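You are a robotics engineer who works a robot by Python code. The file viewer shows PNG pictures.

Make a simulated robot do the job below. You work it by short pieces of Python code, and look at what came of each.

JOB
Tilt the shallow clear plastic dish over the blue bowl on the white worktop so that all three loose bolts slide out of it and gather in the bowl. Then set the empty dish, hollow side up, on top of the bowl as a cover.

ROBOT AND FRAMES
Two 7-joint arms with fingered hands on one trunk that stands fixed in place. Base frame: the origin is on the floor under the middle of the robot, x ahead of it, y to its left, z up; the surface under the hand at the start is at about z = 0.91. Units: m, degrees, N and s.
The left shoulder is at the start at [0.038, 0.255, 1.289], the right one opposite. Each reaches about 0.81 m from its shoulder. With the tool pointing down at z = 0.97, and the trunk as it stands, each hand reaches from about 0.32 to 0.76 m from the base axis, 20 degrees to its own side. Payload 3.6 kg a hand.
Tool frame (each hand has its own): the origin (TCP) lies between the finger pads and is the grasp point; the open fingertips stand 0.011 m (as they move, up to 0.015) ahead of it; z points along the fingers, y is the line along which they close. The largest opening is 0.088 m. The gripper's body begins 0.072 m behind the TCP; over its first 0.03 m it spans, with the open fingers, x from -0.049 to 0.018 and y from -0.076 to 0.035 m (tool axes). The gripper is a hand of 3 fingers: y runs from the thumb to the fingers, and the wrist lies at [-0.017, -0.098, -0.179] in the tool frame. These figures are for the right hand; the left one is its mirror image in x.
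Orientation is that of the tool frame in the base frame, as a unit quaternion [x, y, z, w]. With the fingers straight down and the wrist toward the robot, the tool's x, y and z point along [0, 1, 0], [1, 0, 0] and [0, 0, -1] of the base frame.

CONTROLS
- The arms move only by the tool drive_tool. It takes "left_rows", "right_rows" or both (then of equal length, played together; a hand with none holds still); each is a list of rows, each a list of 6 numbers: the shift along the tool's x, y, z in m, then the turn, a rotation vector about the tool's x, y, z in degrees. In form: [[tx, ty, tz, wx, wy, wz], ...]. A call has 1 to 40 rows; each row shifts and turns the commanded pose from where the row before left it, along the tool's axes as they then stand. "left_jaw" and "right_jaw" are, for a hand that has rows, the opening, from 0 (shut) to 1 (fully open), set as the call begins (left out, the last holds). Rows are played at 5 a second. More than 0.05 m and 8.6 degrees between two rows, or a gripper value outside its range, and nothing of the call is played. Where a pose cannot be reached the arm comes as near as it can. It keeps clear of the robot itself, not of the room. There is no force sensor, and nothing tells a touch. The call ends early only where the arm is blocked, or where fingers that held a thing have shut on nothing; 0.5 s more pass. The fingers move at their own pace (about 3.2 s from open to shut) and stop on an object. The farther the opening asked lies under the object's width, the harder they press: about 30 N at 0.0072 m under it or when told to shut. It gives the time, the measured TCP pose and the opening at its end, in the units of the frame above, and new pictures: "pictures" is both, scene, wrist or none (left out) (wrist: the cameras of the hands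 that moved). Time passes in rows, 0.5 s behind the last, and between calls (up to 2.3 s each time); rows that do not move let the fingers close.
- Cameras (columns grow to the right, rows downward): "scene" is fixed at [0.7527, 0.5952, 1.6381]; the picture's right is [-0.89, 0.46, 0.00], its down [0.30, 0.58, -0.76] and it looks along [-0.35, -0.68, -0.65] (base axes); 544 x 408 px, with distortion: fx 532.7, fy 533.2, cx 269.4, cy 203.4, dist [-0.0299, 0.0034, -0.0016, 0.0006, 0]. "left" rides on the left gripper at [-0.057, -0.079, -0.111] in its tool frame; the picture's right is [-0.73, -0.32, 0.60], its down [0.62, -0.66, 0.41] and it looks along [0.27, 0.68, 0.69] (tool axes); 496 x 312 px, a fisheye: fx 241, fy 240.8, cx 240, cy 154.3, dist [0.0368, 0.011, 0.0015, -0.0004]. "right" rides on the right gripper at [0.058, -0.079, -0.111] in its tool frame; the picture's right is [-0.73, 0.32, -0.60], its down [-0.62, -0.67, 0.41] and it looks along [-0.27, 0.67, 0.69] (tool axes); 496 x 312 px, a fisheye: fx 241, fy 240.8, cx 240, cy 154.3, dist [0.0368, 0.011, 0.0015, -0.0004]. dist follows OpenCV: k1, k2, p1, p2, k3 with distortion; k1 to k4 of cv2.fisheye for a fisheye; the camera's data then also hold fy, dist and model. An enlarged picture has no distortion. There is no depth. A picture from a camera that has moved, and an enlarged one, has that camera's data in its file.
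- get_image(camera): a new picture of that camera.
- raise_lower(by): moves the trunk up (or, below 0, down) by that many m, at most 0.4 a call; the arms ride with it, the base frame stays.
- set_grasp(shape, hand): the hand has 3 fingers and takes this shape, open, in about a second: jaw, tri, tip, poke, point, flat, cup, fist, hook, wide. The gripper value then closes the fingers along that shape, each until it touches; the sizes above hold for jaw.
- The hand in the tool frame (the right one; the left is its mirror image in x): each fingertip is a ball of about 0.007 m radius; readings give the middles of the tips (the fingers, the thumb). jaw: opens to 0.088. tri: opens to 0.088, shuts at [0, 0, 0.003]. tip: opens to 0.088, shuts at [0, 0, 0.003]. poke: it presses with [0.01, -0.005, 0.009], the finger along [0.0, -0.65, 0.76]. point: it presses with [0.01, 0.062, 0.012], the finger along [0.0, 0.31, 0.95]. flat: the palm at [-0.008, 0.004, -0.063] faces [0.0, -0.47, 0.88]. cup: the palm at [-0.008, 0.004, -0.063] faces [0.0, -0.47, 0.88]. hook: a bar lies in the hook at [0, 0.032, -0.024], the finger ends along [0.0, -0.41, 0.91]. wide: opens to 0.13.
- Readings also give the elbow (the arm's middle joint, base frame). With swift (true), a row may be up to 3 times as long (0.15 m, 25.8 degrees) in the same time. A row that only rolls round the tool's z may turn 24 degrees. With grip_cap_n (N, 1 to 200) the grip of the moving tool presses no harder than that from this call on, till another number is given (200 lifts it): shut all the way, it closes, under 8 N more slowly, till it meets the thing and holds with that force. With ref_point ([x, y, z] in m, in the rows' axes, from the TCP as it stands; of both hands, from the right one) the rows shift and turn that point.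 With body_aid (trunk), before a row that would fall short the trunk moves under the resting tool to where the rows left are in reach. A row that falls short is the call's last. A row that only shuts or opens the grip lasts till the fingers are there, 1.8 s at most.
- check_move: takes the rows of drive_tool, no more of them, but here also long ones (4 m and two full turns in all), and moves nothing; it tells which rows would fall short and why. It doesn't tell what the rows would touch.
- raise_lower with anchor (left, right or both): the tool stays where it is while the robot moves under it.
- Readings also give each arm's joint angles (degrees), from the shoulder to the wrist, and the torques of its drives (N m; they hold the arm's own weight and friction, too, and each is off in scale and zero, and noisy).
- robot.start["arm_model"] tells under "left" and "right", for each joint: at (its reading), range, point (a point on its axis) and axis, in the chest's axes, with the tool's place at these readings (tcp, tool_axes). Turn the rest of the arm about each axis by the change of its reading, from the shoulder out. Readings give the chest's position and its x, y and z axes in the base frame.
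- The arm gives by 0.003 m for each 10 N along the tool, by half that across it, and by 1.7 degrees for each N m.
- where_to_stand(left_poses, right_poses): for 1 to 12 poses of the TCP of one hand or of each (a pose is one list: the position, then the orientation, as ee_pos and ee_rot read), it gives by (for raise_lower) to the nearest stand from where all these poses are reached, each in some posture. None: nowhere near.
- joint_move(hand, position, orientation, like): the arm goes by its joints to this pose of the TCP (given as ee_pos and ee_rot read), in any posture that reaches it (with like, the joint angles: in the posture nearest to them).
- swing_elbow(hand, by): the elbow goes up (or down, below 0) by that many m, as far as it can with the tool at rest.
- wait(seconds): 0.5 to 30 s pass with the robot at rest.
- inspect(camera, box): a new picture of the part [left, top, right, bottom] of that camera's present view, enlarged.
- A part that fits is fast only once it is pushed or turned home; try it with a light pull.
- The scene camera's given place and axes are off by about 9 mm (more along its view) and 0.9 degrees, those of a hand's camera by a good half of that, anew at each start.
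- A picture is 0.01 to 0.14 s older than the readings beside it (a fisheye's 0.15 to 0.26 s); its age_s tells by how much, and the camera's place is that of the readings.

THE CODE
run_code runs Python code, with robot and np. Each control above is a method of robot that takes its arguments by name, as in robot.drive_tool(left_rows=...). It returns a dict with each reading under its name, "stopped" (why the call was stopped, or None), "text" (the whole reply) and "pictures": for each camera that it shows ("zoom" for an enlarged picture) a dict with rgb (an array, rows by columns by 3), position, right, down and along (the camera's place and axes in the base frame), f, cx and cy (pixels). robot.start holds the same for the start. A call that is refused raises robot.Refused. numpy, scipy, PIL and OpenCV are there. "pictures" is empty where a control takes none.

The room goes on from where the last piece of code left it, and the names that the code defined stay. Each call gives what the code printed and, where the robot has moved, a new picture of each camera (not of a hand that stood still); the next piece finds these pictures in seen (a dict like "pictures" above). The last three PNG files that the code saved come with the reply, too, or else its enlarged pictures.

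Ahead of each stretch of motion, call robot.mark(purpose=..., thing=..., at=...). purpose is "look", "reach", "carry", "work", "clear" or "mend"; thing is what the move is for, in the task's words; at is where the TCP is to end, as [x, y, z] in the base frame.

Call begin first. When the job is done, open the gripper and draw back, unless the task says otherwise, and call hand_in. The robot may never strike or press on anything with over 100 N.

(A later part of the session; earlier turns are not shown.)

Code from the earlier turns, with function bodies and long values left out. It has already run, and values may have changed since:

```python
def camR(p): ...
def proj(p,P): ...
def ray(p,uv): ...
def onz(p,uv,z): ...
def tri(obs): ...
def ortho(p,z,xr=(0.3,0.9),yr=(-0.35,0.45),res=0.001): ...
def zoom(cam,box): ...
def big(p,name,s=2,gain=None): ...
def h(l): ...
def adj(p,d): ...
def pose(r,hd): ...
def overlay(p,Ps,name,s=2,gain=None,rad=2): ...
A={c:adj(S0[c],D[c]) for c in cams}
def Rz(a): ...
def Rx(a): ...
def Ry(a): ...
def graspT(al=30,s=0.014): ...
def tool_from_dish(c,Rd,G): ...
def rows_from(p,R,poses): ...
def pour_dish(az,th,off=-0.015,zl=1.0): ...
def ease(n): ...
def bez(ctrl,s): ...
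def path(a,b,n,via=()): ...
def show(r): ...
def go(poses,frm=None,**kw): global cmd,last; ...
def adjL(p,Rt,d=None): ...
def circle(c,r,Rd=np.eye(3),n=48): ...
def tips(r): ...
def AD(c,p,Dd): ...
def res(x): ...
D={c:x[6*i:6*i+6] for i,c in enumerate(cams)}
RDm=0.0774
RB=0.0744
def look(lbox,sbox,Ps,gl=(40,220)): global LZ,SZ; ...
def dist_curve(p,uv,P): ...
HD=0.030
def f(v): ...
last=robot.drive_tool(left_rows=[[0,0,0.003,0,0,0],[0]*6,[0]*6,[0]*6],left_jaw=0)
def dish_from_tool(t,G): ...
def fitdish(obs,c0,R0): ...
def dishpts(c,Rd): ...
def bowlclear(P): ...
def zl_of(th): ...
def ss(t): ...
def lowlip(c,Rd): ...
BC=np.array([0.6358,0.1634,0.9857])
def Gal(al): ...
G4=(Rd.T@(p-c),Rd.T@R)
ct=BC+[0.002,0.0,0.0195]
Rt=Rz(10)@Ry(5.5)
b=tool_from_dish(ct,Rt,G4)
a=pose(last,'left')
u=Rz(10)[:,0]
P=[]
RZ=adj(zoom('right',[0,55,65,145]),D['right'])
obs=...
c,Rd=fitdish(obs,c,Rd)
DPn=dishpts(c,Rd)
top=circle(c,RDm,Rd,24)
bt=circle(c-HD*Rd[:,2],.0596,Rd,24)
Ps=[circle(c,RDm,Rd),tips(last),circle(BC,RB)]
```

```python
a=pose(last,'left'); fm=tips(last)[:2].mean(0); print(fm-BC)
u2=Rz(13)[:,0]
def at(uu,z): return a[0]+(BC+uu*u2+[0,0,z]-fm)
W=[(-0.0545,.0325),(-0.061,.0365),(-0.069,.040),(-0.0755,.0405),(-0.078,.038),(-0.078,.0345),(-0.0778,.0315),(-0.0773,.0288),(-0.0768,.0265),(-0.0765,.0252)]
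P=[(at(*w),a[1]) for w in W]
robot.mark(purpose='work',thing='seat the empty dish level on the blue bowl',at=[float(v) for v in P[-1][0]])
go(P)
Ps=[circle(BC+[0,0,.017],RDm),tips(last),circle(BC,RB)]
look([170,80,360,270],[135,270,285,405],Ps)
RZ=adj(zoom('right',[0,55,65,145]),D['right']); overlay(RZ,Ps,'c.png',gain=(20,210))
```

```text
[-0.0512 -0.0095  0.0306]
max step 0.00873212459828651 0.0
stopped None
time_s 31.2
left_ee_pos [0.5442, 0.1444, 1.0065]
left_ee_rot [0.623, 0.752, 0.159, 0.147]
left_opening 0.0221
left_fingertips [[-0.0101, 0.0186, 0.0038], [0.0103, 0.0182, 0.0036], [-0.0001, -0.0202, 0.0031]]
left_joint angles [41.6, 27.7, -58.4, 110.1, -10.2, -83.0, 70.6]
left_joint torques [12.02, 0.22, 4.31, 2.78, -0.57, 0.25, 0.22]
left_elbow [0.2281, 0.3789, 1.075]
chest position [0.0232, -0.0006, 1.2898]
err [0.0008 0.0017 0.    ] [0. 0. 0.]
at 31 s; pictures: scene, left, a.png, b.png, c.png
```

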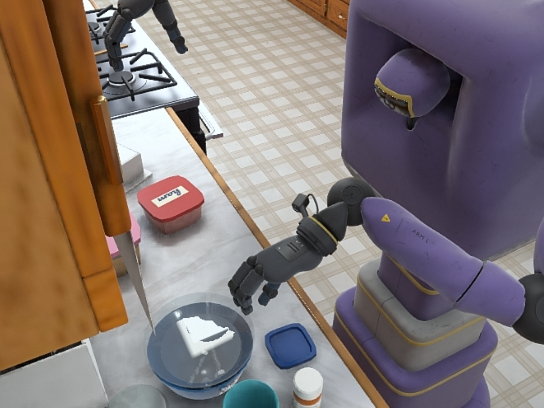

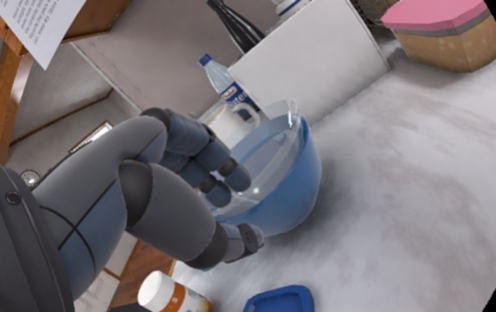

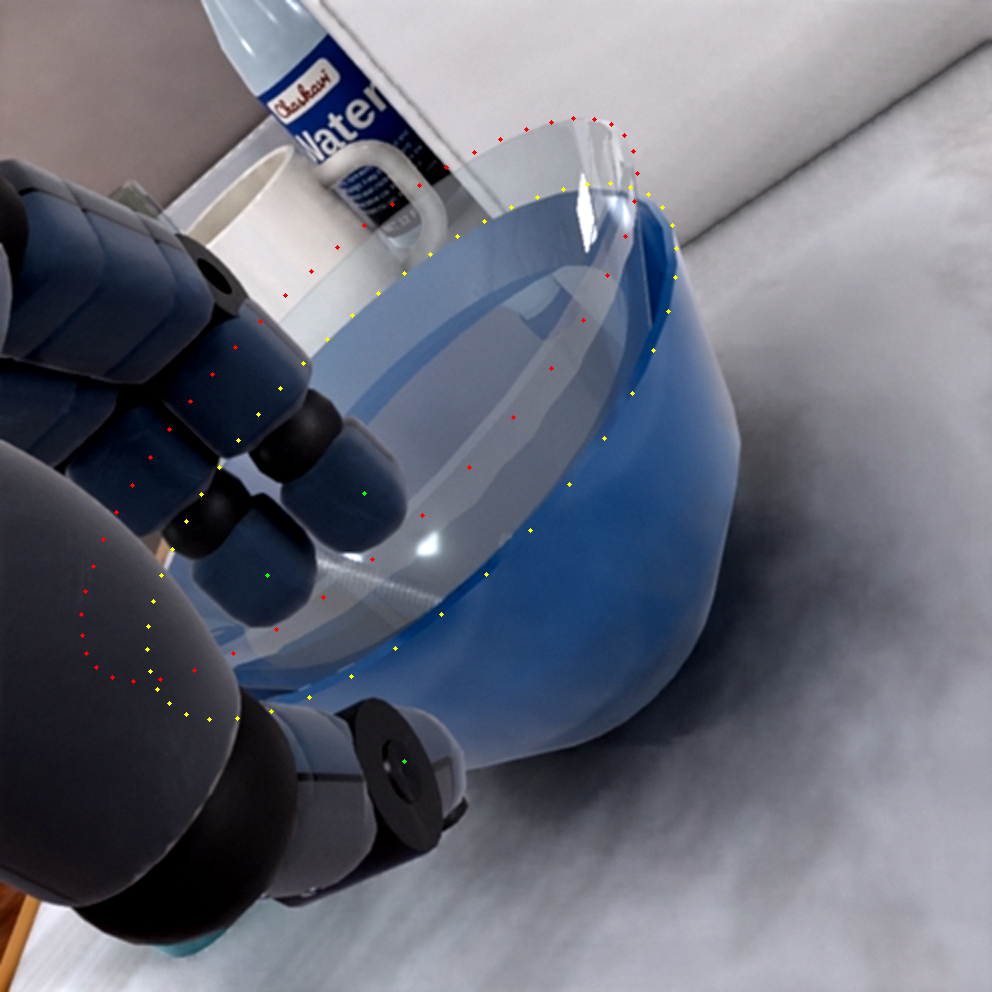

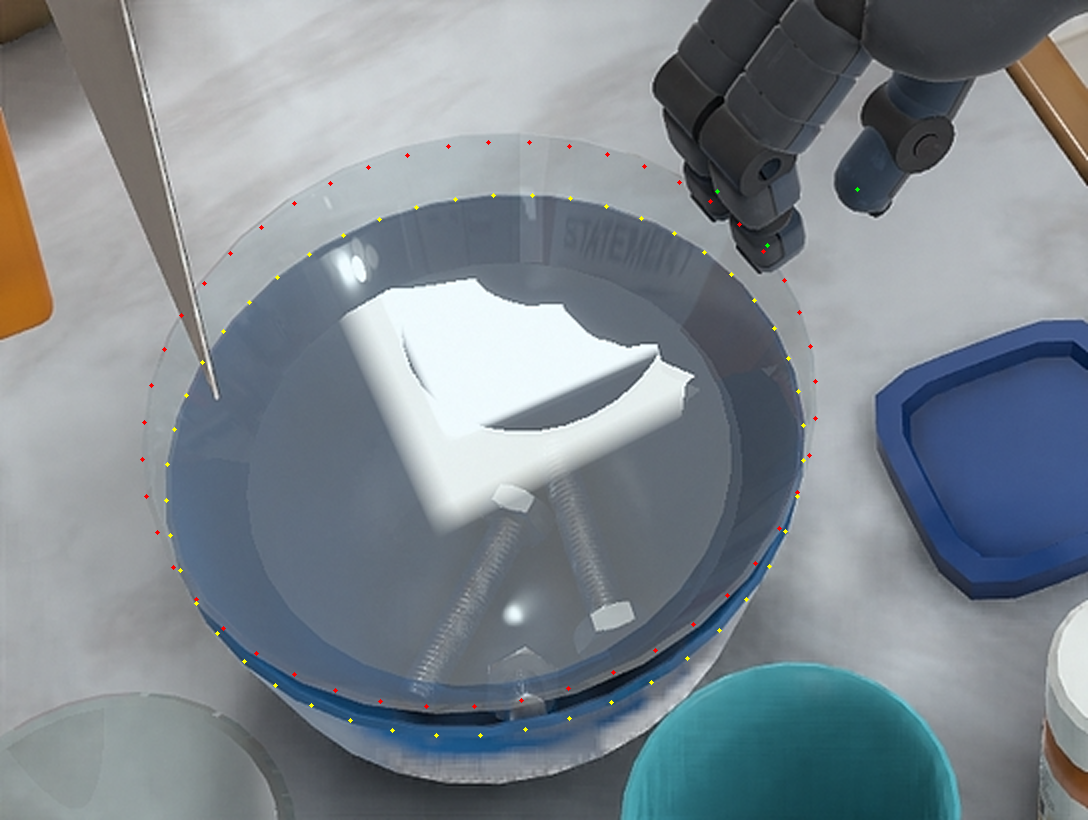

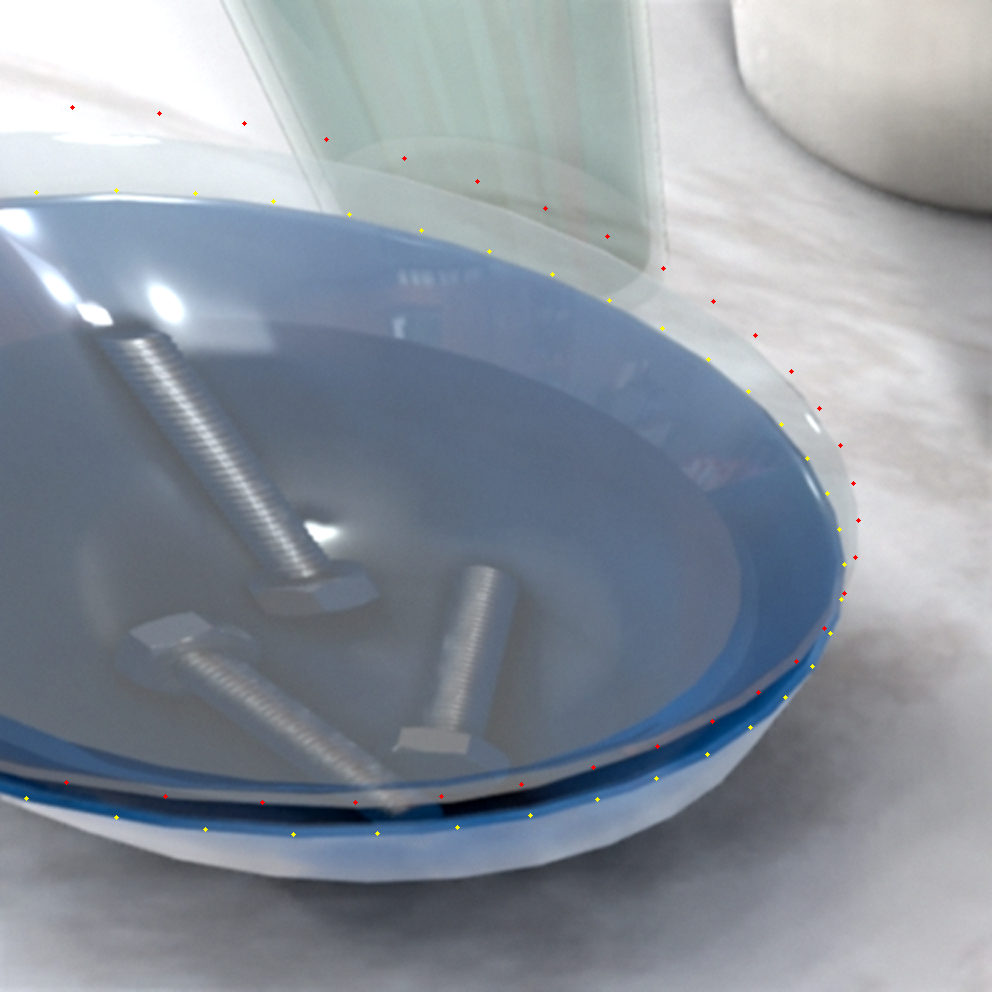

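```python
obs=[(SZ,h([(665,168),(590,141),(500,133),(410,146),(330,180),(255,233),(190,305),(155,385),(145,460),(165,545),(220,622),(295,680),(390,709),(470,712),(570,695),(670,645),(755,565),(805,470),(816,385),(805,315),(785,275)]),'rim'),
(LZ,h([(278,320),(350,250),(465,167),(520,132),(575,118),(610,125),(630,160),(630,205),(612,265),(570,335),(500,425),(430,502),(340,583),(260,642)]),'rim'),
(RZ,h([(10,131),(150,133),(300,156),(450,190),(660,286),(780,385),(842,475),(856,545),(820,645),(740,718),(620,770),(480,797),(330,807),(180,800),(30,775)]),'rim')]
c,Rd=fitdish(obs,c,Rd); print('c-BC',c-BC,'tilt',np.degrees(np.arccos(Rd[2,2])))
c2,Rd2=fitdish([obs[0],obs[2]],c,Rd); print('c-BC',c2-BC,'tilt',np.degrees(np.arccos(Rd2[2,2])))
top=circle(c,RDm,Rd,12);bt=circle(c-HD*Rd[:,2],.0596,Rd,12)
for a_,b_ in zip(top,bt):
    t=(a_[2]-BC[2])/(a_[2]-b_[2]); q=a_+t*(b_-a_)-BC; print(round(np.degrees(np.arctan2(q[1],q[0]))),round(np.hypot(*q[:2])*1000,1),round((a_[2]-BC[2])*1000,1),round((b_[2]-BC[2])*1000,1))
```

```text
rms mm 0.8757005217711231 c [0.6348 0.1624 1.0011] yaw,pitch,roll [ 9.9604  1.7774 -1.185 ]
c-BC [-0.001  -0.001   0.0154] tilt 2.1360835800910487
rms mm 0.754745427418504 c [0.6349 0.1623 1.0009] yaw,pitch,roll [ 9.9519  2.319  -0.6183]
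c-BC [-0.0009 -0.0011  0.0152] tilt 2.399976953352481
9 67.9 13.0 -16.4
40 67.8 12.5 -16.8
71 67.8 12.8 -16.6
101 68.0 13.8 -15.8
132 68.2 15.2 -14.7
162 68.5 16.7 -13.6
-169 68.7 17.8 -12.7
-140 68.8 18.3 -12.3
-111 68.8 18.0 -12.6
-81 68.6 17.0 -13.3
-52 68.4 15.6 -14.4
-22 68.1 14.1 -15.5
at 31 s; pictures: none, as the robot has not moved
```

```python
tipX=np.array([0.6494,0.2211,0.9654]); uv=proj(A['right'],tipX)[0]; print(uv)
RT=adj(zoom('right',[0,int(uv[1]-18),int(uv[0]+18),int(uv[1]+18)]),D['right'])
ax=tipX-np.array([0.6414,0.1914,0.9258]); ax/=np.linalg.norm(ax); e1=np.cross(ax,[0,0,1]); e1/=np.linalg.norm(e1); Rb=np.c_[e1,np.cross(ax,e1),ax]
TC=circle(tipX,0.0045,Rb,16)
overlay(RT,[circle(c2,RDm,Rd2,120),circle(c2-HD*Rd2[:,2],.0596,Rd2,120),TC],'a.png',gain=(20,210))
q=(TC-c2)@Rd2; print(np.c_[np.hypot(q[:,0],q[:,1]),q[:,2]])
```

```text
[ 4.4521 83.5739]
[[ 0.0616 -0.0337]
 [ 0.063  -0.0347]
 [ 0.0641 -0.0356]
 [ 0.0648 -0.0362]
 [ 0.0651 -0.0365]
 [ 0.0649 -0.0364]
 [ 0.0641 -0.0358]
 [ 0.063  -0.035 ]
 [ 0.0617 -0.034 ]
 [ 0.0602 -0.033 ]
 [ 0.059  -0.0321]
 [ 0.0582 -0.0314]
 [ 0.0578 -0.0312]
 [ 0.0581 -0.0313]
 [ 0.059  -0.0319]
 [ 0.0602 -0.0327]]
at 31 s; pictures: a.png
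```

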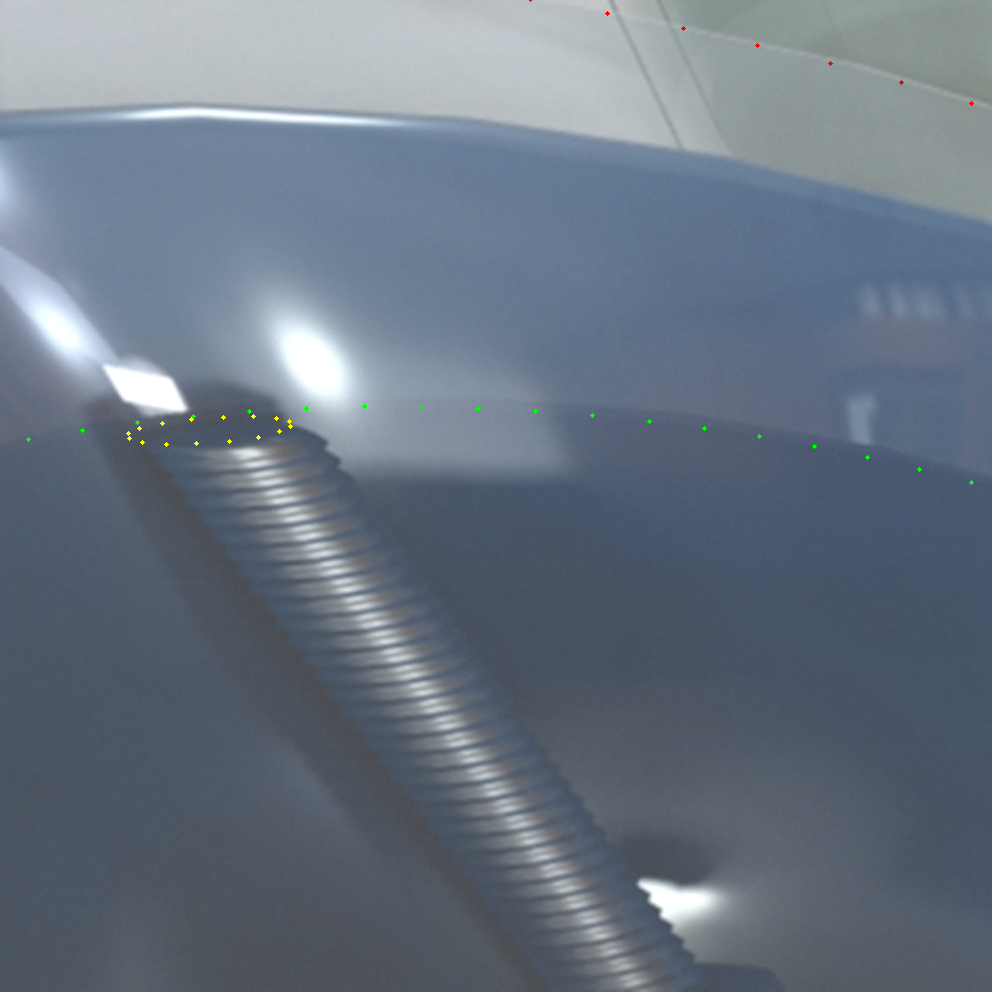

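```python
a=pose(last,'left')
go([(a[0]+0.0003*u2+[0,0,-.0015],a[1]),(a[0]+0.0006*u2+[0,0,-.0027],a[1])])
a=pose(last,'left'); b=(a[0]+[-0.07,0.0,0.13],a[1])
robot.mark(purpose='clear',thing='empty dish on the blue bowl',at=[float(v) for v in b[0]])
P=path(a,b,11,via=[a[0]+[-0.012,0,0.07]])
ck=robot.check_move(left_rows=rows_from(*a,P))['text']; print(ck)
if ck.startswith('every'): go(P,left_jaw=1.0)
Ps=[circle(BC+[0,0,.0154],RDm),circle(BC,RB)]
look([230,110,400,280],[135,270,285,405],Ps)
RZ=adj(zoom('right',[0,55,65,145]),D['right']); overlay(RZ,Ps,'c.png',gain=(20,210))
```

```text
max step 0.0015297058540778986 0.0
stopped None
time_s 31.9
left_ee_pos [0.5445, 0.1427, 1.005]
left_ee_rot [0.623, 0.752, 0.159, 0.147]
left_opening 0.0221
left_fingertips [[-0.0101, 0.0186, 0.0038], [0.0103, 0.0182, 0.0036], [-0.0001, -0.0202, 0.0031]]
left_joint angles [41.4, 27.7, -58.5, 109.9, -10.4, -82.7, 70.8]
left_joint torques [10.72, 1.17, 4.09, 2.73, -0.46, 0.21, 0.26]
left_elbow [0.2293, 0.3783, 1.0738]
chest position [0.0233, -0.0006, 1.2898]
err [-0.0003 -0.0018  0.0012] [0. 0. 0.]
every row is in reach
left fingertips at the last pose, as now bent (base frame): [[0.494, 0.137, 1.139], [0.491, 0.156, 1.138], [0.456, 0.14, 1.122]]
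max step 0.02007838447710203 0.0
stopped None
time_s 34.6
left_ee_pos [0.4748, 0.143, 1.1352]
left_ee_rot [0.623, 0.752, 0.158, 0.147]
left_opening 0.0878
left_fingertips [[-0.0097, 0.0509, 0.0039], [0.0095, 0.052, 0.0039], [0.0001, -0.0523, 0.0014]]
left_joint angles [49.9, 27.0, -52.7, 132.7, -0.9, -109.6, 62.8]
left_joint torques [11.67, -0.17, 4.16, 1.68, -0.71, 0.2, 0.23]
left_elbow [0.2624, 0.3753, 1.108]
chest position [0.0232, -0.0006, 1.2898]
err [0.0003 0.0003 0.0002] [ 0.0861 -0.0714 -0.0168]
at 35 s; pictures: scene, left, a.png, b.png, c.png
```

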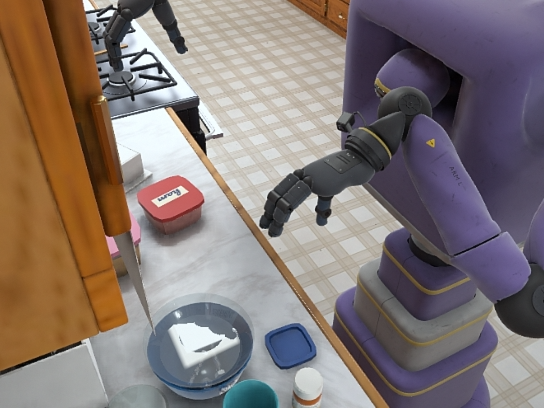

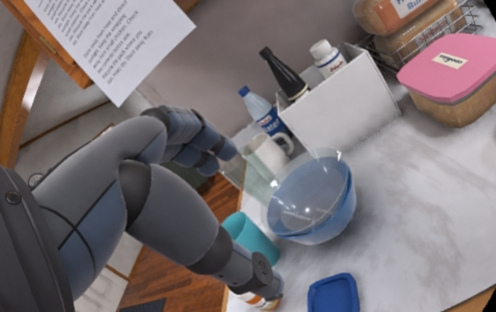

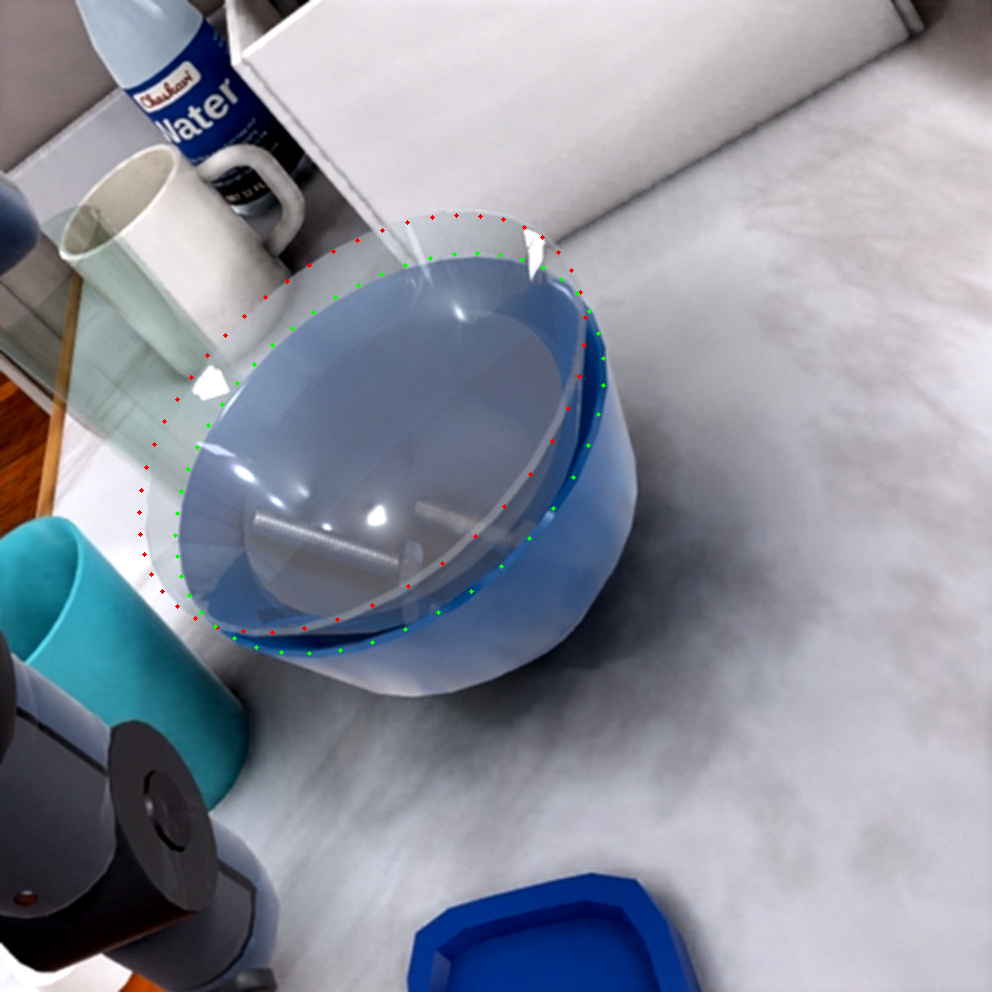

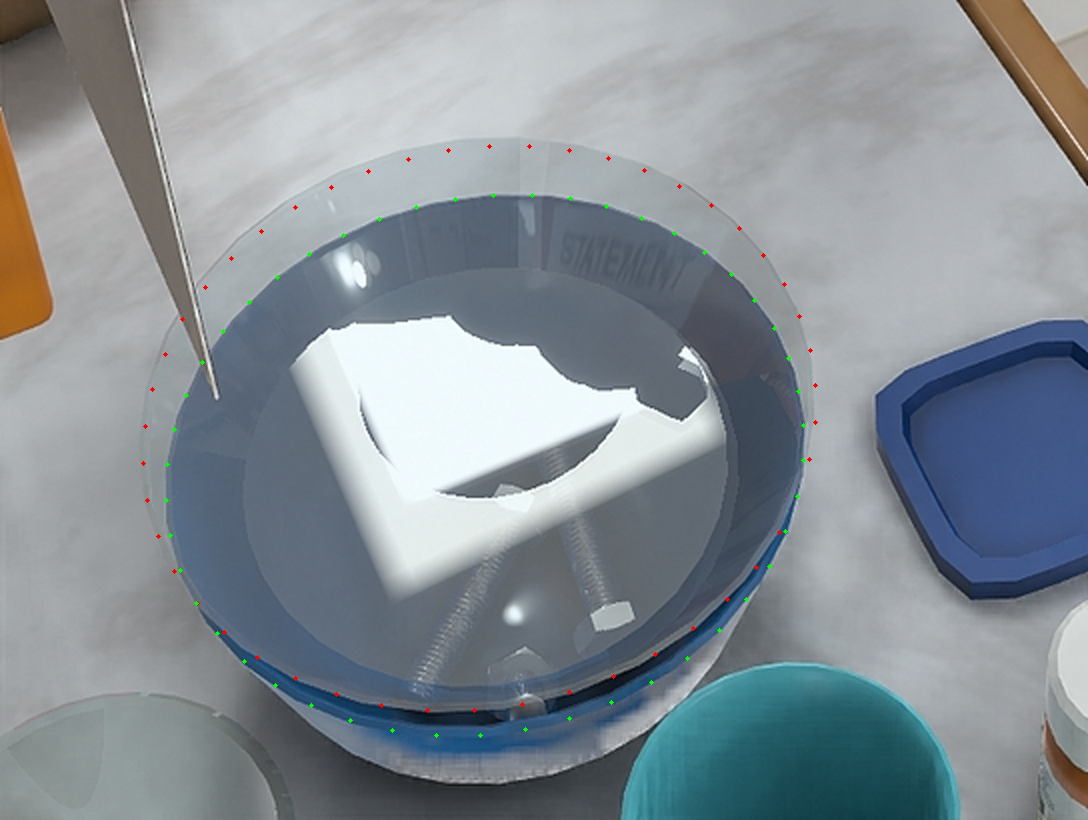

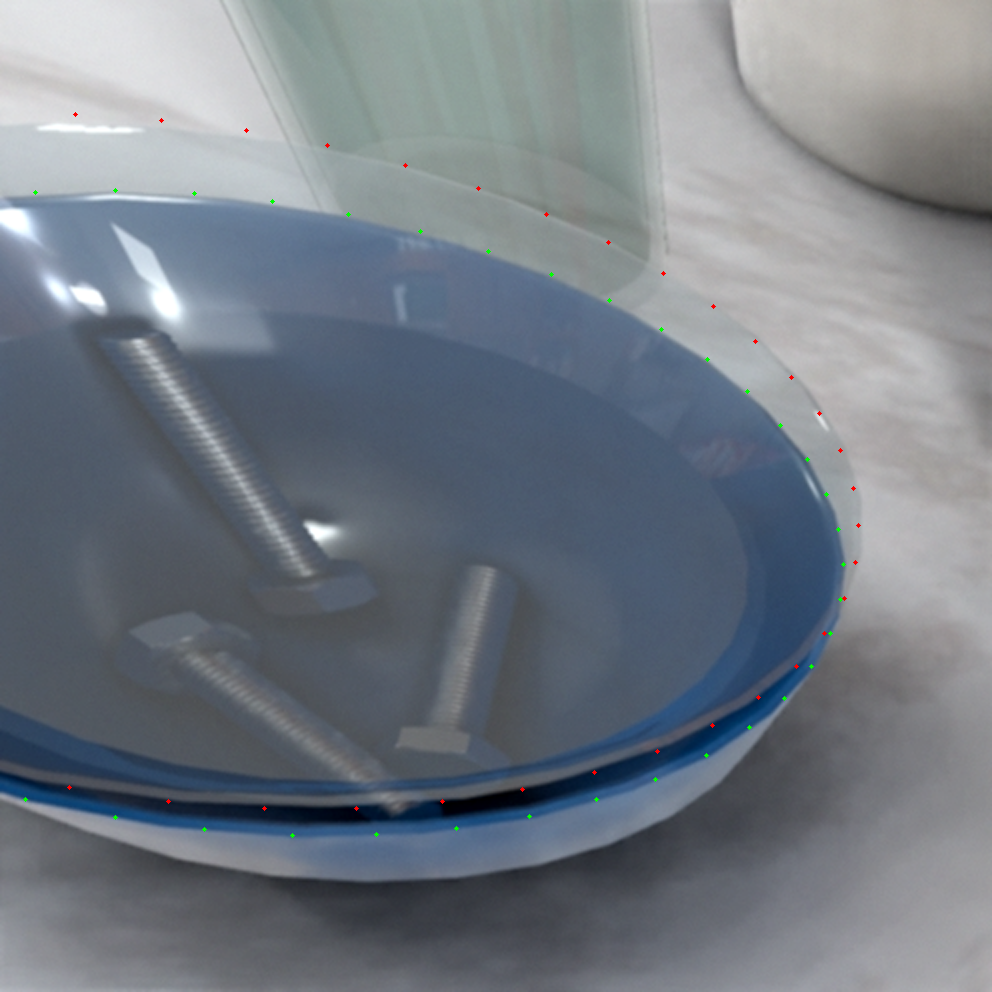

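Request:
hand_in()

```text
Handed in.
```

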